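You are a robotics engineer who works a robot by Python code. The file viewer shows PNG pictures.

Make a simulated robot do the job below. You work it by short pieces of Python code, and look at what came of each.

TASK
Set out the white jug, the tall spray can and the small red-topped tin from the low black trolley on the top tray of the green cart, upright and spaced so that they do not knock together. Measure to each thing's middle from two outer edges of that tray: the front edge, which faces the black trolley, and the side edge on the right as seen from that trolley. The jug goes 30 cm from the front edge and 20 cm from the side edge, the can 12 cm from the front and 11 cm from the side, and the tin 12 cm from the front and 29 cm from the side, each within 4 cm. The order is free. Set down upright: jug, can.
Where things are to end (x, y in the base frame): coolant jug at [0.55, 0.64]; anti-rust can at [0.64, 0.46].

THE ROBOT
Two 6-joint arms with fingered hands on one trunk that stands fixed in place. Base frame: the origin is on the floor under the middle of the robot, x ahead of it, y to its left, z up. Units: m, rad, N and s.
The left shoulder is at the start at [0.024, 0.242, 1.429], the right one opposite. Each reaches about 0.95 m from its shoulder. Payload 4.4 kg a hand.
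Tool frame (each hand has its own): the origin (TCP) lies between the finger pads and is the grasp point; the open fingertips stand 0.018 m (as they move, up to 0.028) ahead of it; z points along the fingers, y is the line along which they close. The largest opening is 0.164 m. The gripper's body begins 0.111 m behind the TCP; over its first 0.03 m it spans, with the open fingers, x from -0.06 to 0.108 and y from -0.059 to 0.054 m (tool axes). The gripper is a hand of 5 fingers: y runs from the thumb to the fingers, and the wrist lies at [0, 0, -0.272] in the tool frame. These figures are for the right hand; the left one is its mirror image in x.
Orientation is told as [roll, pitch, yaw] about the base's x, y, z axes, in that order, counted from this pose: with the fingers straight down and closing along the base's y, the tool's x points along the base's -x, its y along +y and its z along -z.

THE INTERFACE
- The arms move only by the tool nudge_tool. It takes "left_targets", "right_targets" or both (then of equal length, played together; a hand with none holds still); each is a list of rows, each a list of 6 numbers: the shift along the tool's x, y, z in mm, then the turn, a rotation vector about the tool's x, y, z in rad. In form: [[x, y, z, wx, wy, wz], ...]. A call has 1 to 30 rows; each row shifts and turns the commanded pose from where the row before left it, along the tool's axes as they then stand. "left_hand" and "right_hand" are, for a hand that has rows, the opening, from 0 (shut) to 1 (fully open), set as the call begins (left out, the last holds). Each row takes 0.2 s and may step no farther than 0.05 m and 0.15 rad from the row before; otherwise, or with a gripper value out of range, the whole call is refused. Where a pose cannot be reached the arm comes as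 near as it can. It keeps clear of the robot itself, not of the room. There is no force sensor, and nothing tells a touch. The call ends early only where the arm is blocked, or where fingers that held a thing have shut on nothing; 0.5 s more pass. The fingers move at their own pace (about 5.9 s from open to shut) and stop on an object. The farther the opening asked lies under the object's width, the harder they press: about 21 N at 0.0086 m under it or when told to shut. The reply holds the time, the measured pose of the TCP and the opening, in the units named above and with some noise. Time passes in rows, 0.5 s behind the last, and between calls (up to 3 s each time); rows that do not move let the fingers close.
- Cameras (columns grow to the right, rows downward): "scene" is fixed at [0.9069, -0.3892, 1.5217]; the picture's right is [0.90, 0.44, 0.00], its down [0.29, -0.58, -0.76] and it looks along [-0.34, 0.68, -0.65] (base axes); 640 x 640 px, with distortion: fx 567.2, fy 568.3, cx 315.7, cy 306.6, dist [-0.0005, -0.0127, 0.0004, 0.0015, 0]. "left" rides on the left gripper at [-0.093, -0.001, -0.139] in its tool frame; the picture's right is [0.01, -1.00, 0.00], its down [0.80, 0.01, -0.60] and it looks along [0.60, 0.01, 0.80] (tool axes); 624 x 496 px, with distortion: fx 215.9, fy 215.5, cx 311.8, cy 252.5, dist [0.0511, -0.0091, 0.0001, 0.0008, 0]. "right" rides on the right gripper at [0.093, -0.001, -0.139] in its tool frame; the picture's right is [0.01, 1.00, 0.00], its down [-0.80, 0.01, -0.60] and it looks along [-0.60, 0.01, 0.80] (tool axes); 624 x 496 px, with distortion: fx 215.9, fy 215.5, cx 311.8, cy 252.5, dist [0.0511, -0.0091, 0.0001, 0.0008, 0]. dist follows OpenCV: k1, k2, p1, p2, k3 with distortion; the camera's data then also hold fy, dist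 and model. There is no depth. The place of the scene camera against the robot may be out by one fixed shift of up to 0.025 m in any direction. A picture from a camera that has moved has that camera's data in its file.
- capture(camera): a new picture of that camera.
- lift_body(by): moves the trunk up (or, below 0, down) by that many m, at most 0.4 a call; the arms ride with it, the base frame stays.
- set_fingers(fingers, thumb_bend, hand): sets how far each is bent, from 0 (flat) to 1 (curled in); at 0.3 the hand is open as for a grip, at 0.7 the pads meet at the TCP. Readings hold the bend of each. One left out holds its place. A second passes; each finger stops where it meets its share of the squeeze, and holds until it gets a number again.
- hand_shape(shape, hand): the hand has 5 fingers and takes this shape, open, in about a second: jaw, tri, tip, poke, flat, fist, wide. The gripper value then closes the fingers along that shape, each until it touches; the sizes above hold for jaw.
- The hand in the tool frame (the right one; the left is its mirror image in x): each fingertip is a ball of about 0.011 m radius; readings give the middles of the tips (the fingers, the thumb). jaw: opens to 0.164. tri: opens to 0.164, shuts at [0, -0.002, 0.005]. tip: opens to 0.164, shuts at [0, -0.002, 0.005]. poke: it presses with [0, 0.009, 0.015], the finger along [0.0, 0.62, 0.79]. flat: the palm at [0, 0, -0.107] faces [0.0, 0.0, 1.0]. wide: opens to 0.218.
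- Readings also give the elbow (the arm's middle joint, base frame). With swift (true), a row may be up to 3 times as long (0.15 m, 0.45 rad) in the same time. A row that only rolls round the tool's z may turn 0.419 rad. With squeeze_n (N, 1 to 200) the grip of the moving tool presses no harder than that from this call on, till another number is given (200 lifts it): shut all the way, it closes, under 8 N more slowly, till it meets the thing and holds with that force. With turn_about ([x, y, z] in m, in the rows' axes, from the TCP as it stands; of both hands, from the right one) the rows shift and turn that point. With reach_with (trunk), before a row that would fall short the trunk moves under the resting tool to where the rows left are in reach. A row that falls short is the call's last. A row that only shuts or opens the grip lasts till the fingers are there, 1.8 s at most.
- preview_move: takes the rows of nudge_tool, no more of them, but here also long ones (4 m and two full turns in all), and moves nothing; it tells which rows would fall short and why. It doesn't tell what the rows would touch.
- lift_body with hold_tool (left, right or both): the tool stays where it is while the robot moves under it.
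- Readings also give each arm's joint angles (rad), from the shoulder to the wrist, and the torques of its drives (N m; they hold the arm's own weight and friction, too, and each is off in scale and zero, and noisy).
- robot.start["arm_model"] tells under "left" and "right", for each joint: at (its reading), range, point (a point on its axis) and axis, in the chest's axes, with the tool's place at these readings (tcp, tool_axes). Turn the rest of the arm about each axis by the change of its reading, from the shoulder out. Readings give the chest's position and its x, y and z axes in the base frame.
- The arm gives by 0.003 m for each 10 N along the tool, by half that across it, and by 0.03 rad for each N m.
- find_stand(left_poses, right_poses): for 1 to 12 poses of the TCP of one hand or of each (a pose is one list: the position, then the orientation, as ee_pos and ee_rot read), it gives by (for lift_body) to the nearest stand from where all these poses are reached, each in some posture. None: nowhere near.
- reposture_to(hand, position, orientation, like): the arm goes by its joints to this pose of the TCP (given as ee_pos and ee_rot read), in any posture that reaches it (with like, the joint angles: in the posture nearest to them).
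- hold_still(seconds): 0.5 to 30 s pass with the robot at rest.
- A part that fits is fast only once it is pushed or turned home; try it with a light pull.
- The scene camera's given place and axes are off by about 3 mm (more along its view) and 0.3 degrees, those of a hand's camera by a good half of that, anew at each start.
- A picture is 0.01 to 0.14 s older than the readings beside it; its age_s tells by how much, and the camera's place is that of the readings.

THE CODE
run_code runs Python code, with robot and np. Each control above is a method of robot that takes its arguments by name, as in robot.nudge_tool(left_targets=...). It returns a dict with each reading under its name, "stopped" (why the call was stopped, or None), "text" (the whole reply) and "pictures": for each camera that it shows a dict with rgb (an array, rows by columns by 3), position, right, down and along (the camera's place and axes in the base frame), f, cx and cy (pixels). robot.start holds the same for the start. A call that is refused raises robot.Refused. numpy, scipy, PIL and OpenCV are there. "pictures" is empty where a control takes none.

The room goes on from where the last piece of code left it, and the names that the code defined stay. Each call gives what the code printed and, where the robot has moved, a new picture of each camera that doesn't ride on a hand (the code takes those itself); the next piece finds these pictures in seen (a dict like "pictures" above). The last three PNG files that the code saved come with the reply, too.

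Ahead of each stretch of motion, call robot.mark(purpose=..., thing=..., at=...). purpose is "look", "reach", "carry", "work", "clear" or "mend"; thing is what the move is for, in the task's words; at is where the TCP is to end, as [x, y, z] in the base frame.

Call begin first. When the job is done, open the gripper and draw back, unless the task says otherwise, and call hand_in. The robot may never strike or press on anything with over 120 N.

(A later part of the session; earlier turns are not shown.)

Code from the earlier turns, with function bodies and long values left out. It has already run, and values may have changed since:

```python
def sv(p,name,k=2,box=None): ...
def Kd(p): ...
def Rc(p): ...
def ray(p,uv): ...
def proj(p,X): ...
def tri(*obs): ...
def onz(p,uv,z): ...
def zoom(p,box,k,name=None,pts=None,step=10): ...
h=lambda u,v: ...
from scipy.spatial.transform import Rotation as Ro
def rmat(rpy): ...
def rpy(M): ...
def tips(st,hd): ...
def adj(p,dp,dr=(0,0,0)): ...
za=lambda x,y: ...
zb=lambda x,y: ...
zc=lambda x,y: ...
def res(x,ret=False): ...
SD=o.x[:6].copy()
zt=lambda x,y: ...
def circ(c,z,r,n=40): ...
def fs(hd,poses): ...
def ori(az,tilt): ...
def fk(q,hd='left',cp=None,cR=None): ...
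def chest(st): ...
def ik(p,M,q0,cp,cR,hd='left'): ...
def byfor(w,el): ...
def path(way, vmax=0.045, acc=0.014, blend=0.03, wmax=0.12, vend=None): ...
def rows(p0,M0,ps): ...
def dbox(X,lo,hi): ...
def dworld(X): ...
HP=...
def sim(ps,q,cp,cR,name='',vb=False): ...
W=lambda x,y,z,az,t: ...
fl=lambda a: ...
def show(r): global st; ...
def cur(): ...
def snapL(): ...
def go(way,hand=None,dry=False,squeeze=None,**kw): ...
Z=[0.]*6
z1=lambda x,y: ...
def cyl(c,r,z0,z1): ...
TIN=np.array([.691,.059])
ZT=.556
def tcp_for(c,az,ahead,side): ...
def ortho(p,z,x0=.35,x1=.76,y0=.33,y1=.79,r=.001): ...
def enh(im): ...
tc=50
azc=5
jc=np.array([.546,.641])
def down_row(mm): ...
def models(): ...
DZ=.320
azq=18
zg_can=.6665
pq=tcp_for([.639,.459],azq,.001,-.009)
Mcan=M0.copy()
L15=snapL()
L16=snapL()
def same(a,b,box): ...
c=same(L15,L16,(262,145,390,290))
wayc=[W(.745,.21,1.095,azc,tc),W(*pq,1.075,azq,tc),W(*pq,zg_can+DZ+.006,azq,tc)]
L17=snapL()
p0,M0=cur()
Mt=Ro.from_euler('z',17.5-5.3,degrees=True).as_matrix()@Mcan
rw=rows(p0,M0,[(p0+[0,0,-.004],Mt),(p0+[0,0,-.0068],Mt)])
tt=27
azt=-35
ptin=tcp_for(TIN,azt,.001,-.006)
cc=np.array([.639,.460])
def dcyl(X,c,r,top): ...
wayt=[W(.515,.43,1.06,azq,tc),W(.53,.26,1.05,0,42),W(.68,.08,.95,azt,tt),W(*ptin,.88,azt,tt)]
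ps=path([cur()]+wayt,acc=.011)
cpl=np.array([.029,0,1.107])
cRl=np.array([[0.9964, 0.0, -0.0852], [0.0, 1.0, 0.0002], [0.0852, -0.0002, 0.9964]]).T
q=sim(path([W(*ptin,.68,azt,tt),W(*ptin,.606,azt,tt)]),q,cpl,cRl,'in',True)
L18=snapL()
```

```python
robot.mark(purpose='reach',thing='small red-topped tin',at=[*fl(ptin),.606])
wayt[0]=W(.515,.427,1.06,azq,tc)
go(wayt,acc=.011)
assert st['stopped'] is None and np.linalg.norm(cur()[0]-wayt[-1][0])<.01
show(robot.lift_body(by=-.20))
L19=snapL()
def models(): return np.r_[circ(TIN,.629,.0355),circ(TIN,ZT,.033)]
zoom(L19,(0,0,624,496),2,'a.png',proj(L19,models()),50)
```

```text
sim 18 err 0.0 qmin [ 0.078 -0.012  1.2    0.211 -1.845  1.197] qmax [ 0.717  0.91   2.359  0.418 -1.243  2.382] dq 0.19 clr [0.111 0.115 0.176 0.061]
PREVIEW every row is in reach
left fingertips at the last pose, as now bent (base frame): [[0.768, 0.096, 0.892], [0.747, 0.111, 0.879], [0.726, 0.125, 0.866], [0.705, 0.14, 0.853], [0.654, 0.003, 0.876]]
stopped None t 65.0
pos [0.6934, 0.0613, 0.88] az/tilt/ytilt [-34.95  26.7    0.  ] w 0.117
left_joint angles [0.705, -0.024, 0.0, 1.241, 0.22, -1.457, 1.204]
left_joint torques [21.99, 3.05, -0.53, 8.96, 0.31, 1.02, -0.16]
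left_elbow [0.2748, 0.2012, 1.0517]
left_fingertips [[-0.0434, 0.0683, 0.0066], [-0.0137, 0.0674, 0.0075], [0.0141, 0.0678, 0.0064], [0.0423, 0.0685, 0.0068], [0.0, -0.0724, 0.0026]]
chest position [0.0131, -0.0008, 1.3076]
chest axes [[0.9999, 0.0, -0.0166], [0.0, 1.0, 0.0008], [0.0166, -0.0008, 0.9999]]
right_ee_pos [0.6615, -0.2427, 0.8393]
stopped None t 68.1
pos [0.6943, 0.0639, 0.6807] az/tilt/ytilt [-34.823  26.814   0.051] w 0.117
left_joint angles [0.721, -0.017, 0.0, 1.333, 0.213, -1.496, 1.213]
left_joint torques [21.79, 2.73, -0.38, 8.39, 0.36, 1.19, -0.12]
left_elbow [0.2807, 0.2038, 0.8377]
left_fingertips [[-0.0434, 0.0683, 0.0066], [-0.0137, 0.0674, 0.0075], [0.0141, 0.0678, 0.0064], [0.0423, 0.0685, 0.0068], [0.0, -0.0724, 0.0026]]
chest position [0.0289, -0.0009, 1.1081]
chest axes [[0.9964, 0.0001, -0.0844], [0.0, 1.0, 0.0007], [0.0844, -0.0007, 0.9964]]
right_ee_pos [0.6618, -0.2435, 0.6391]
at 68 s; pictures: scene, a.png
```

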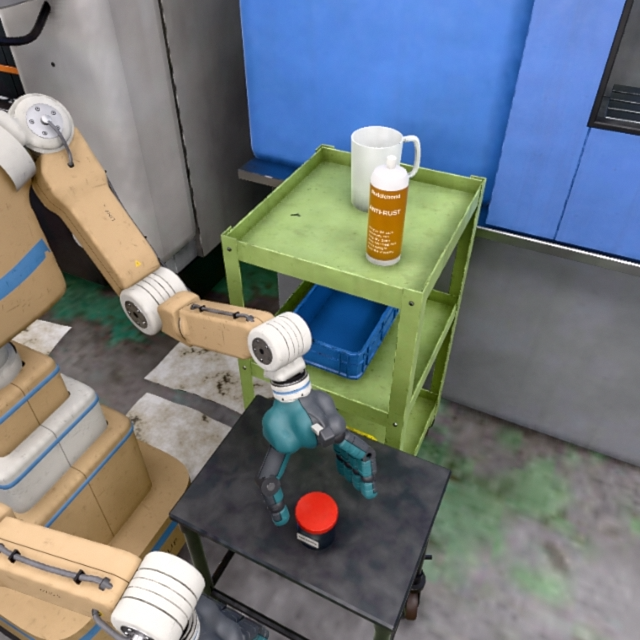

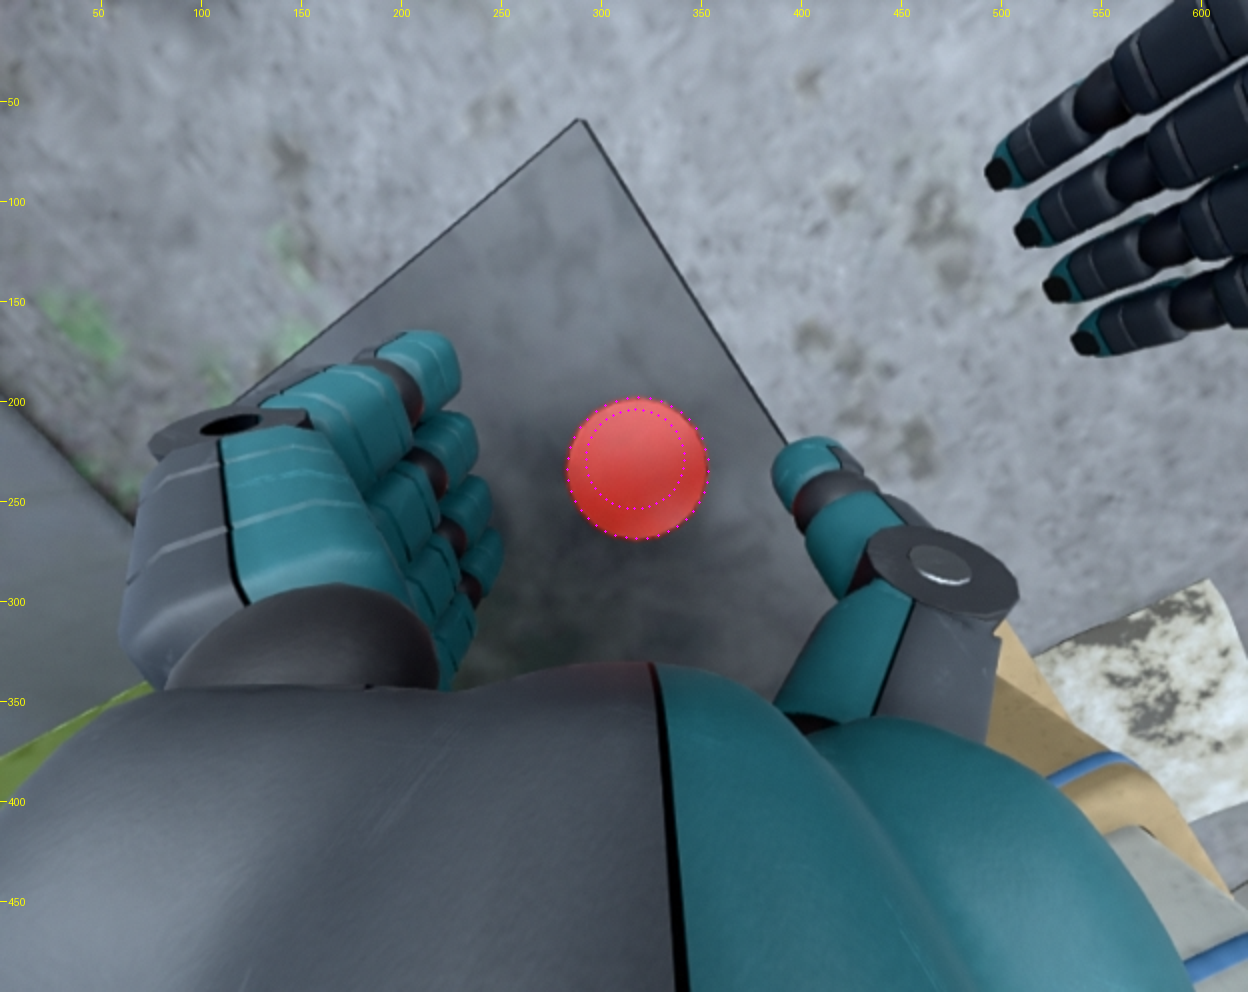

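```python
go([W(*ptin,.605,azt,tt)],hand=.62,acc=.010,vend=.007)
assert st['stopped'] is None
show(robot.nudge_tool(left_targets=[Z]*8,left_hand=0.0))
L20=snapL()
zoom(L20,(0,0,624,496),2,'a.png',proj(L20,models()),50)
```

```text
sim 6 err 0.0 qmin [ 0.694 -0.016  1.123  0.225 -1.458  1.154] qmax [ 0.729 -0.005  1.281  0.229 -1.271  1.205] dq 0.06 clr [0.086 0.086 0.128 0.013]
PREVIEW every row is in reach
left fingertips at the last pose, as now bent (base frame): [[0.767, 0.096, 0.616], [0.746, 0.111, 0.603], [0.726, 0.125, 0.59], [0.705, 0.14, 0.577], [0.654, 0.005, 0.601]]
stopped None t 69.7
pos [0.693, 0.064, 0.6018] az/tilt/ytilt [-35.065  27.215  -0.   ] w 0.1035
left_joint angles [0.672, -0.031, 0.0, 1.171, 0.208, -1.288, 1.155]
left_joint torques [20.94, 1.48, -0.42, 9.43, 0.16, 1.06, -0.02]
left_elbow [0.266, 0.2037, 0.8306]
left_fingertips [[-0.0436, 0.0633, 0.0069], [-0.0138, 0.0626, 0.0073], [0.0138, 0.0628, 0.0077], [0.0433, 0.0628, 0.0073], [0.0004, -0.065, 0.0038]]
chest position [0.0292, -0.0009, 1.108]
chest axes [[0.9964, 0.0001, -0.0848], [0.0, 1.0, 0.0008], [0.0848, -0.0008, 0.9964]]
right_ee_pos [0.6608, -0.2434, 0.6395]
stopped None t 74.8
pos [0.6929, 0.0638, 0.6013] az/tilt/ytilt [-34.814  27.216   0.102] w 0.0595
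left_joint angles [0.67, -0.031, 0.0, 1.171, 0.204, -1.286, 1.157]
left_joint torques [21.78, 2.43, -0.29, 9.46, 0.32, 1.27, -0.07]
left_elbow [0.264, 0.2008, 0.8261]
left_fingertips [[-0.0432, 0.0301, 0.006], [-0.0131, 0.0308, 0.0056], [0.0141, 0.0307, 0.0073], [0.0433, 0.031, 0.0054], [0.0011, -0.0546, 0.0026]]
chest position [0.0293, -0.001, 1.1079]
chest axes [[0.9964, 0.0001, -0.0848], [0.0, 1.0, 0.0008], [0.0848, -0.0008, 0.9964]]
right_ee_pos [0.6608, -0.2435, 0.6394]
at 75 s; pictures: scene, a.png
```

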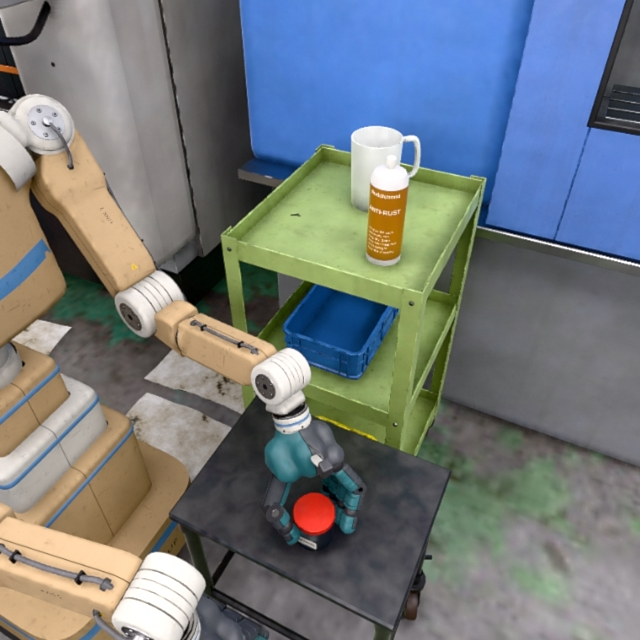

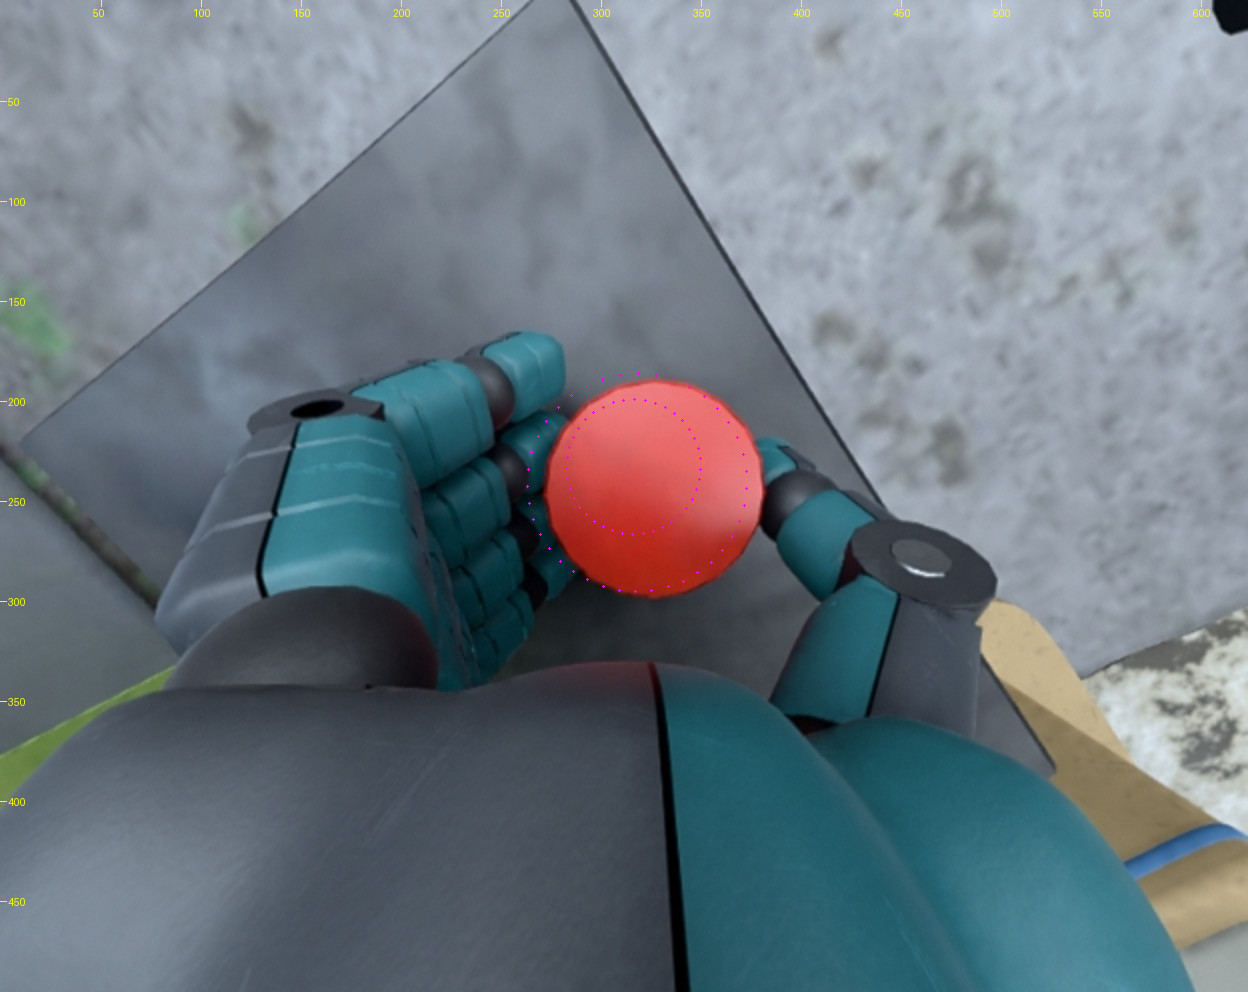

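```python
p0,Mtin=cur();zg_tin=.6015;azr=10
pr=tcp_for([.459,.459],azr,-.001,-.012);print(pr)
robot.mark(purpose='carry',thing='small red-topped tin',at=[*fl(pr),zg_tin+DZ])
go([(p0+[0,0,.035],Mtin)],acc=.007)
L21=snapL()
def red(p):
    a=p['rgb'].astype(int);m=(a[...,0]>a[...,1]+55)&(a[...,0]>a[...,2]+55);m[320:]=0;m[:,450:]=0;v,u=np.nonzero(m);return np.array([u.mean(),v.mean(),np.sqrt(m.sum()/np.pi)])
print(red(L20),red(L21));assert np.abs(red(L20)-red(L21)).max()<3
show(robot.lift_body(by=.32))
L22=snapL();print(red(L22))
wayr=[W(.53,.23,1.025,-12,tt),W(*pr,1.015,azr,tt),W(*pr,zg_tin+DZ+.006,azr,tt)]
go(wayr,dry=True,vend=.006,acc=.011)
for p,M in path([cur()]+wayr,vend=.006,acc=.011):
    X=np.r_[p+HP@M.T,circ(p-.012*M[:,1],p[2]-.046,.035)]
    print(p,round(dcyl(X,cc,.033,1.085),3),round(dcyl(X,jc,.052,1.03),3),round(dworld(X),3))
```

```text
[0.458 0.471]
sim 5 err 0.0 qmin [ 0.688 -0.019  1.132  0.223 -1.358  1.153] qmax [ 0.697 -0.015  1.215  0.224 -1.269  1.175] dq 0.04 clr [0.091 0.089 0.128 0.013]
PREVIEW every row is in reach
left fingertips at the last pose, as now bent (base frame): [[0.746, 0.066, 0.652], [0.725, 0.081, 0.639], [0.705, 0.095, 0.626], [0.683, 0.11, 0.613], [0.664, 0.02, 0.636]]
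stopped None t 76.1
pos [0.6935, 0.0631, 0.6385] az/tilt/ytilt [-34.814  27.216   0.102] w 0.0595
left_joint angles [0.686, -0.028, 0.0, 1.26, 0.204, -1.388, 1.182]
left_joint torques [22.44, 2.62, -0.22, 9.45, 0.49, 1.23, 0.0]
left_elbow [0.2713, 0.2035, 0.8312]
left_fingertips [[-0.0432, 0.0301, 0.006], [-0.0131, 0.0308, 0.0056], [0.0141, 0.0307, 0.0073], [0.0433, 0.031, 0.0054], [0.0011, -0.0546, 0.0026]]
chest position [0.0294, -0.001, 1.1079]
chest axes [[0.9964, 0.0001, -0.085], [0.0, 1.0, 0.0008], [0.085, -0.0008, 0.9964]]
right_ee_pos [0.6608, -0.2435, 0.6394]
[326.88  243.645  54.665] [326.788 243.518  54.683]
stopped None t 80.7
pos [0.6947, 0.0643, 0.9582] az/tilt/ytilt [-34.814  27.216   0.102] w 0.0595
left_joint angles [0.667, -0.031, 0.0, 1.154, 0.218, -1.339, 1.168]
left_joint torques [23.27, 1.87, -0.08, 9.85, 0.33, 1.34, 0.0]
left_elbow [0.2612, 0.2028, 1.166]
left_fingertips [[-0.0432, 0.0301, 0.006], [-0.0131, 0.0308, 0.0056], [0.0141, 0.0307, 0.0073], [0.0433, 0.031, 0.0054], [0.0011, -0.0546, 0.0026]]
chest position [0.0131, -0.0012, 1.4273]
chest axes [[1.0, 0.0, -0.0093], [0.0, 1.0, 0.0007], [0.0093, -0.0007, 1.0]]
right_ee_pos [0.6615, -0.2429, 0.9585]
[326.827 243.582  54.68 ]
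sim 18 err 0.0 qmin [-0.131 -0.018  1.155  0.183 -1.721  1.174] qmax [ 0.662  0.906  2.073  0.709 -1.2    2.05 ] dq 0.17 clr [0.205 0.19  0.175 0.012]
PREVIEW every row is in reach
left fingertips at the last pose, as now bent (base frame): [[0.493, 0.509, 0.941], [0.467, 0.505, 0.928], [0.443, 0.5, 0.915], [0.417, 0.496, 0.903], [0.468, 0.419, 0.925]]
[0.69  0.069 0.96 ] 0.237 0.408 0.153
[0.677 0.082 0.965] 0.223 0.397 0.143
[0.657 0.102 0.973] 0.201 0.374 0.124
[0.63  0.13  0.985] 0.175 0.342 0.099
[0.6   0.16  0.997] 0.155 0.308 0.076
[0.569 0.19  1.009] 0.14 0.278 0.063
[0.541 0.223 1.019] 0.115 0.252 0.064
[0.521 0.263 1.023] 0.08 0.221 0.072
[0.508 0.305 1.022] 0.054 0.181 0.057
[0.495 0.348 1.02 ] 0.055 0.138 0.054
[0.482 0.39  1.018] 0.081 0.092 0.052
[0.471 0.428 1.016] 0.105 0.055 0.06
[0.462 0.458 1.005] 0.108 0.033 0.065
[0.458 0.469 0.98 ] 0.111 0.027 0.045
[0.458 0.471 0.958] 0.111 0.026 0.031
[0.458 0.471 0.942] 0.111 0.026 0.016
[0.458 0.471 0.932] 0.111 0.026 0.006
[0.458 0.471 0.928] 0.111 0.026 0.002
at 81 s; pictures: scene
```

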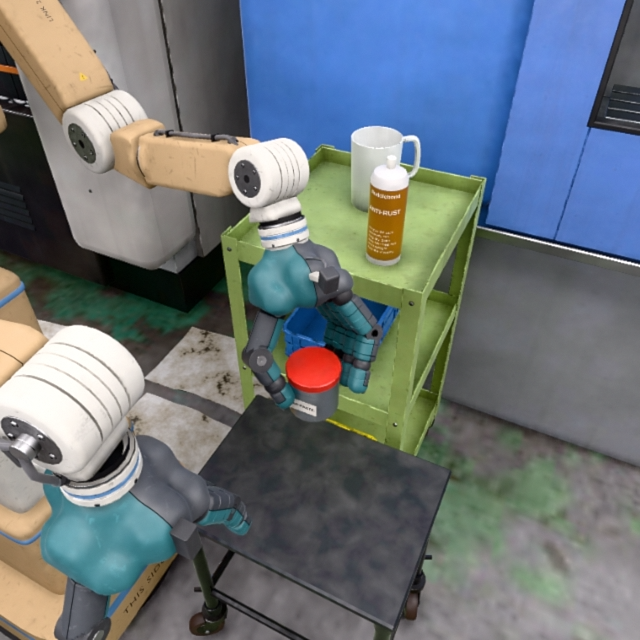

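```python
azr=15;pr=tcp_for([.459,.458],azr,-.001,-.012)
robot.mark(purpose='carry',thing='small red-topped tin',at=[*fl(pr),zg_tin+DZ])
wayr=[W(.52,.23,1.025,-10,tt),W(*pr,1.015,azr,tt),W(*pr,zg_tin+DZ+.007,azr,tt)]
go(wayr,vend=.006,acc=.011)
p0,M0=cur();d=p0[2]-(zg_tin+DZ)+.0005;print('left',d)
if d>.001:
    Mt=Ro.from_euler('z',azr+34.8,degrees=True).as_matrix()@Mtin
    show(robot.nudge_tool(left_targets=rows(p0,M0,[(p0+[0,0,-d],Mt)])))
L23=snapL();print(red(L23));zoom(L23,(0,0,624,496),2,'a.png',None,50)
```

```text
sim 18 err 0.0 qmin [-0.124 -0.019  1.156  0.161 -1.737  1.175] qmax [ 0.661  0.867  2.098  0.644 -1.244  2.133] dq 0.17 clr [0.207 0.191 0.176 0.013]
PREVIEW every row is in reach
left fingertips at the last pose, as now bent (base frame): [[0.488, 0.511, 0.942], [0.463, 0.504, 0.929], [0.44, 0.498, 0.916], [0.414, 0.491, 0.904], [0.472, 0.418, 0.926]]
stopped None t 85.3
pos [0.4588, 0.4702, 0.9288] az/tilt/ytilt [15.289 26.873  0.204] w 0.0588
left_joint angles [-0.127, 0.703, 0.0, 1.894, 0.501, -1.265, 2.019]
left_joint torques [9.84, 13.76, -0.04, 7.59, -0.76, 1.16, -0.01]
left_elbow [0.01, 0.4725, 1.1587]
left_fingertips [[-0.0427, 0.0311, 0.007], [-0.0144, 0.0319, 0.0067], [0.0141, 0.0307, 0.0073], [0.0433, 0.0311, 0.0068], [0.0011, -0.0546, 0.0026]]
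chest position [0.0087, 0.0028, 1.4276]
chest axes [[1.0, 0.0, -0.0069], [0.0, 1.0, -0.002], [0.0069, 0.002, 1.0]]
right_ee_pos [0.6627, -0.2414, 0.9587]
left 0.007799999999999974
stopped None t 85.9
pos [0.4567, 0.4701, 0.9222] az/tilt/ytilt [14.574 26.872 -0.153] w 0.0588
left_joint angles [-0.131, 0.695, 0.0, 1.878, 0.501, -1.244, 2.009]
left_joint torques [7.97, 13.27, -0.45, 6.06, -0.56, 0.89, -0.04]
left_elbow [0.0033, 0.4698, 1.1561]
left_fingertips [[-0.0427, 0.0311, 0.007], [-0.0144, 0.0319, 0.0067], [0.0141, 0.0307, 0.0073], [0.0433, 0.0311, 0.0068], [0.0011, -0.0546, 0.0026]]
chest position [0.0082, 0.0024, 1.4277]
chest axes [[1.0, 0.0, -0.0065], [0.0, 1.0, -0.0017], [0.0065, 0.0017, 1.0]]
right_ee_pos [0.6624, -0.2415, 0.9588]
[327.052 243.82   54.321]
at 86 s; pictures: scene, a.png
```

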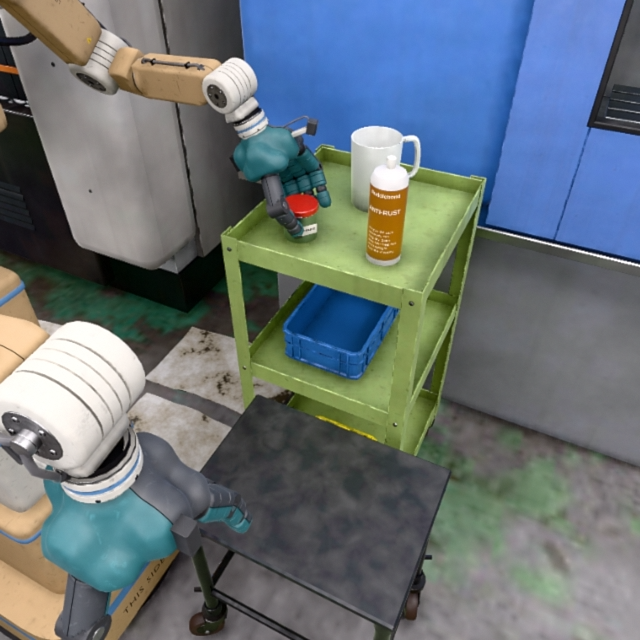

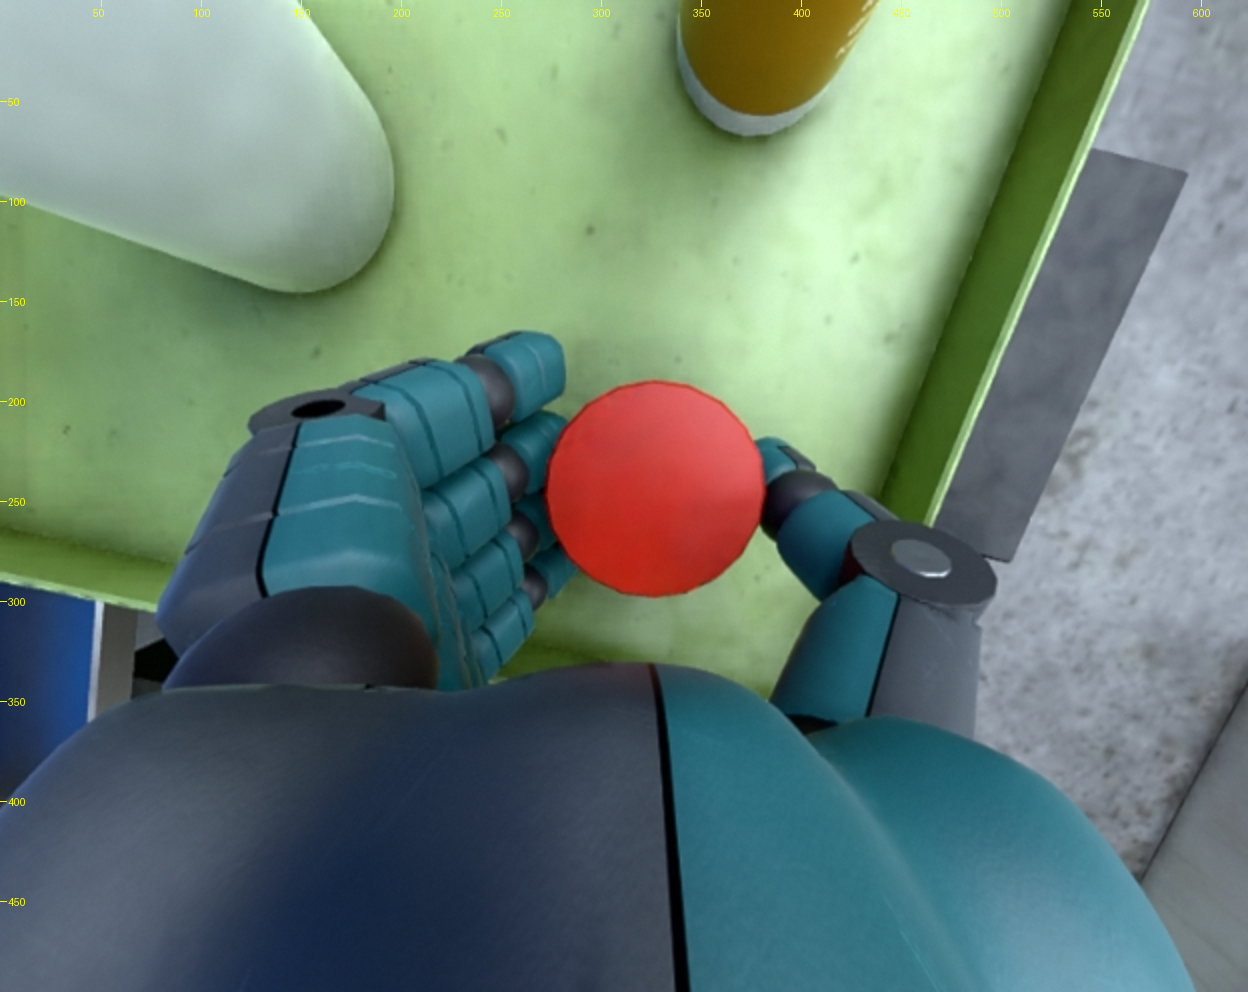

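```python
robot.mark(purpose='clear',thing='small red-topped tin',at=[.43,.445,1.11])
show(robot.nudge_tool(left_targets=[Z],left_hand=.68))
assert st['left_grip_width']>.105
go([W(.447,.464,1.0,azr,tt),W(.43,.445,1.11,azr,tt+3)],hand=.9,acc=.011)
L24=snapL();S9=robot.capture(camera='scene')['pictures']['scene'];Sn=adj(S9,SD[:3],SD[3:])
tg=np.r_[circ([.55,.64],.709+DZ,.052),circ([.64,.46],ZT+DZ,.032),circ([.64,.46],.717+DZ,.033),circ([.46,.46],.629+DZ,.0355)]
zoom(L24,(0,0,624,496),2,'a.png',proj(L24,tg),50)
zoom(Sn,(210,100,500,320),4,'b.png',proj(Sn,tg))
```

```text
stopped None t 87.6
pos [0.458, 0.4704, 0.919] az/tilt/ytilt [14.509 27.159 -0.204] w 0.1175
left_joint angles [-0.134, 0.689, 0.0, 1.874, 0.496, -1.236, 2.007]
left_joint torques [8.89, 14.66, -0.48, 6.65, -0.6, 1.03, -0.1]
left_elbow [0.0059, 0.4652, 1.1533]
left_fingertips [[-0.0431, 0.067, 0.0069], [-0.0137, 0.0667, 0.0068], [0.0141, 0.0678, 0.008], [0.0431, 0.0672, 0.007], [0.0002, -0.0743, 0.0037]]
chest position [0.0084, 0.0025, 1.4276]
chest axes [[1.0, 0.0, -0.0067], [0.0, 1.0, -0.0017], [0.0067, 0.0017, 1.0]]
right_ee_pos [0.6627, -0.2414, 0.9588]
sim 9 err 0.0 qmin [-0.142  0.691  1.853  0.505 -1.379  2.   ] qmax [-0.114  1.296  2.286  0.859 -1.244  2.514] dq 0.12 clr [0.348 0.188 0.173 0.009]
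PREVIEW every row is in reach
left fingertips at the last pose, as now bent (base frame): [[0.451, 0.52, 1.127], [0.427, 0.513, 1.113], [0.403, 0.507, 1.099], [0.379, 0.501, 1.084], [0.45, 0.374, 1.108]]
stopped None t 90.7
pos [0.4286, 0.4445, 1.1117] az/tilt/ytilt [14.612 30.081 -0.198] w 0.1477
left_joint angles [-0.175, 1.372, 0.0, 2.325, 0.873, -1.278, 2.581]
left_joint torques [8.09, 16.6, -0.2, 1.37, -1.25, 0.52, -0.06]
left_elbow [0.0159, 0.5892, 1.3538]
left_fingertips [[-0.0423, 0.0845, 0.0071], [-0.014, 0.0851, 0.0069], [0.0146, 0.0853, 0.0077], [0.0429, 0.0851, 0.0067], [0.0003, -0.0878, 0.0035]]
chest position [0.0083, 0.0031, 1.4277]
chest axes [[1.0, 0.0, -0.0066], [0.0, 1.0, -0.0021], [0.0066, 0.0021, 1.0]]
right_ee_pos [0.6626, -0.2413, 0.9588]
at 91 s; pictures: scene, a.png, b.png
```

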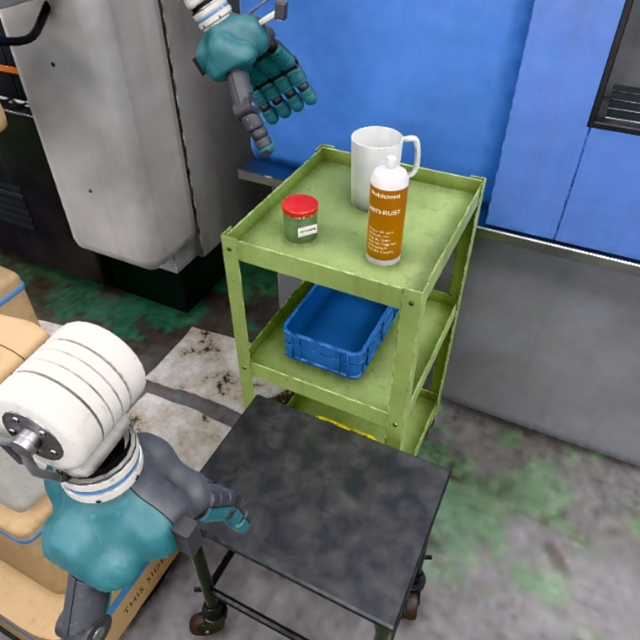

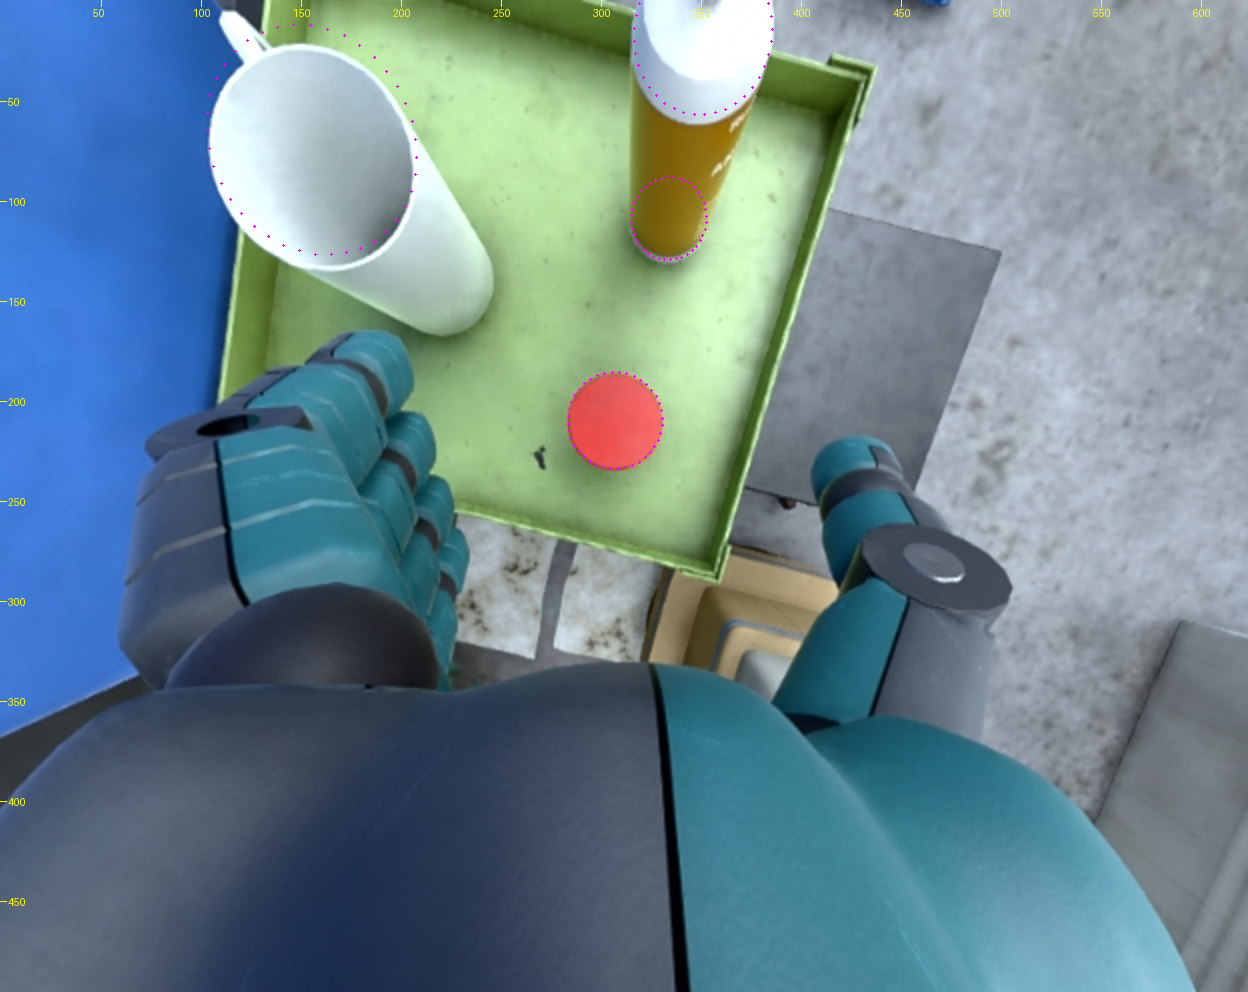

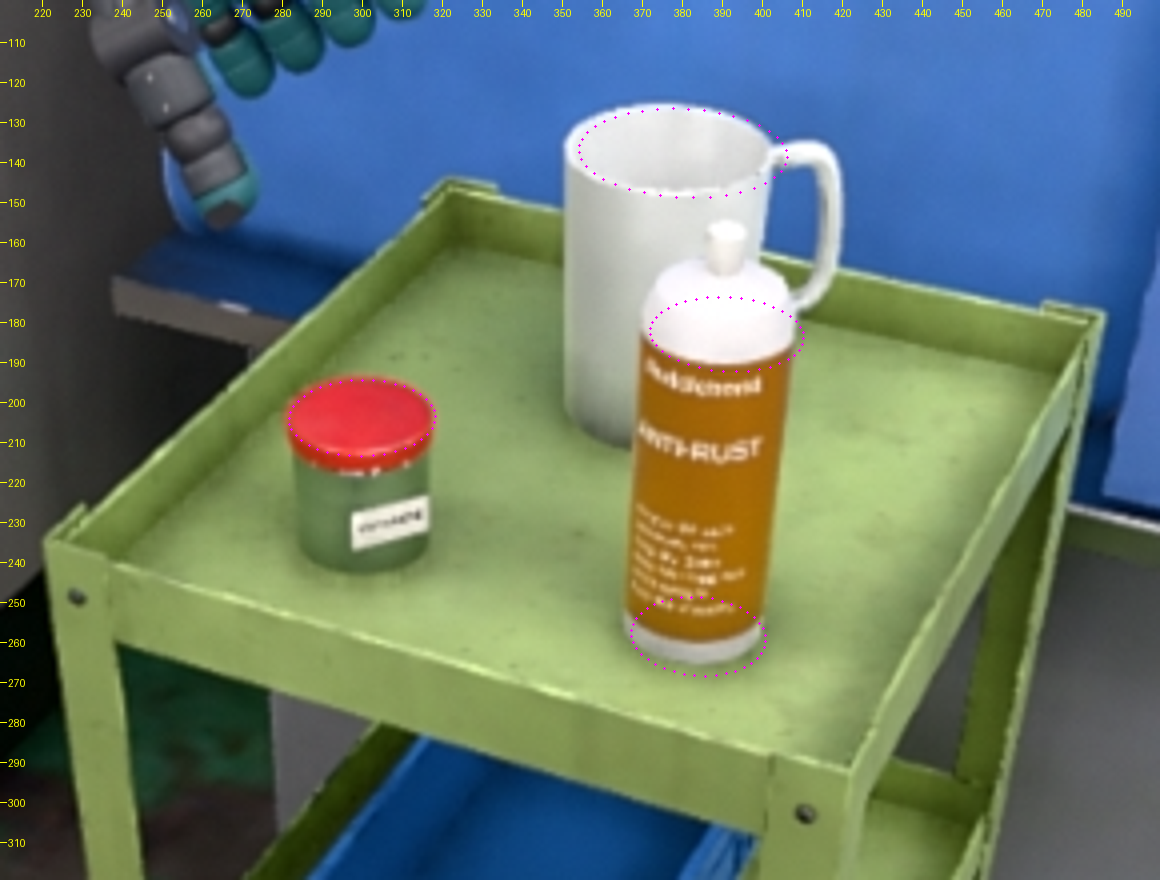

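Request:
hand_in()

```text
Handed in.
```

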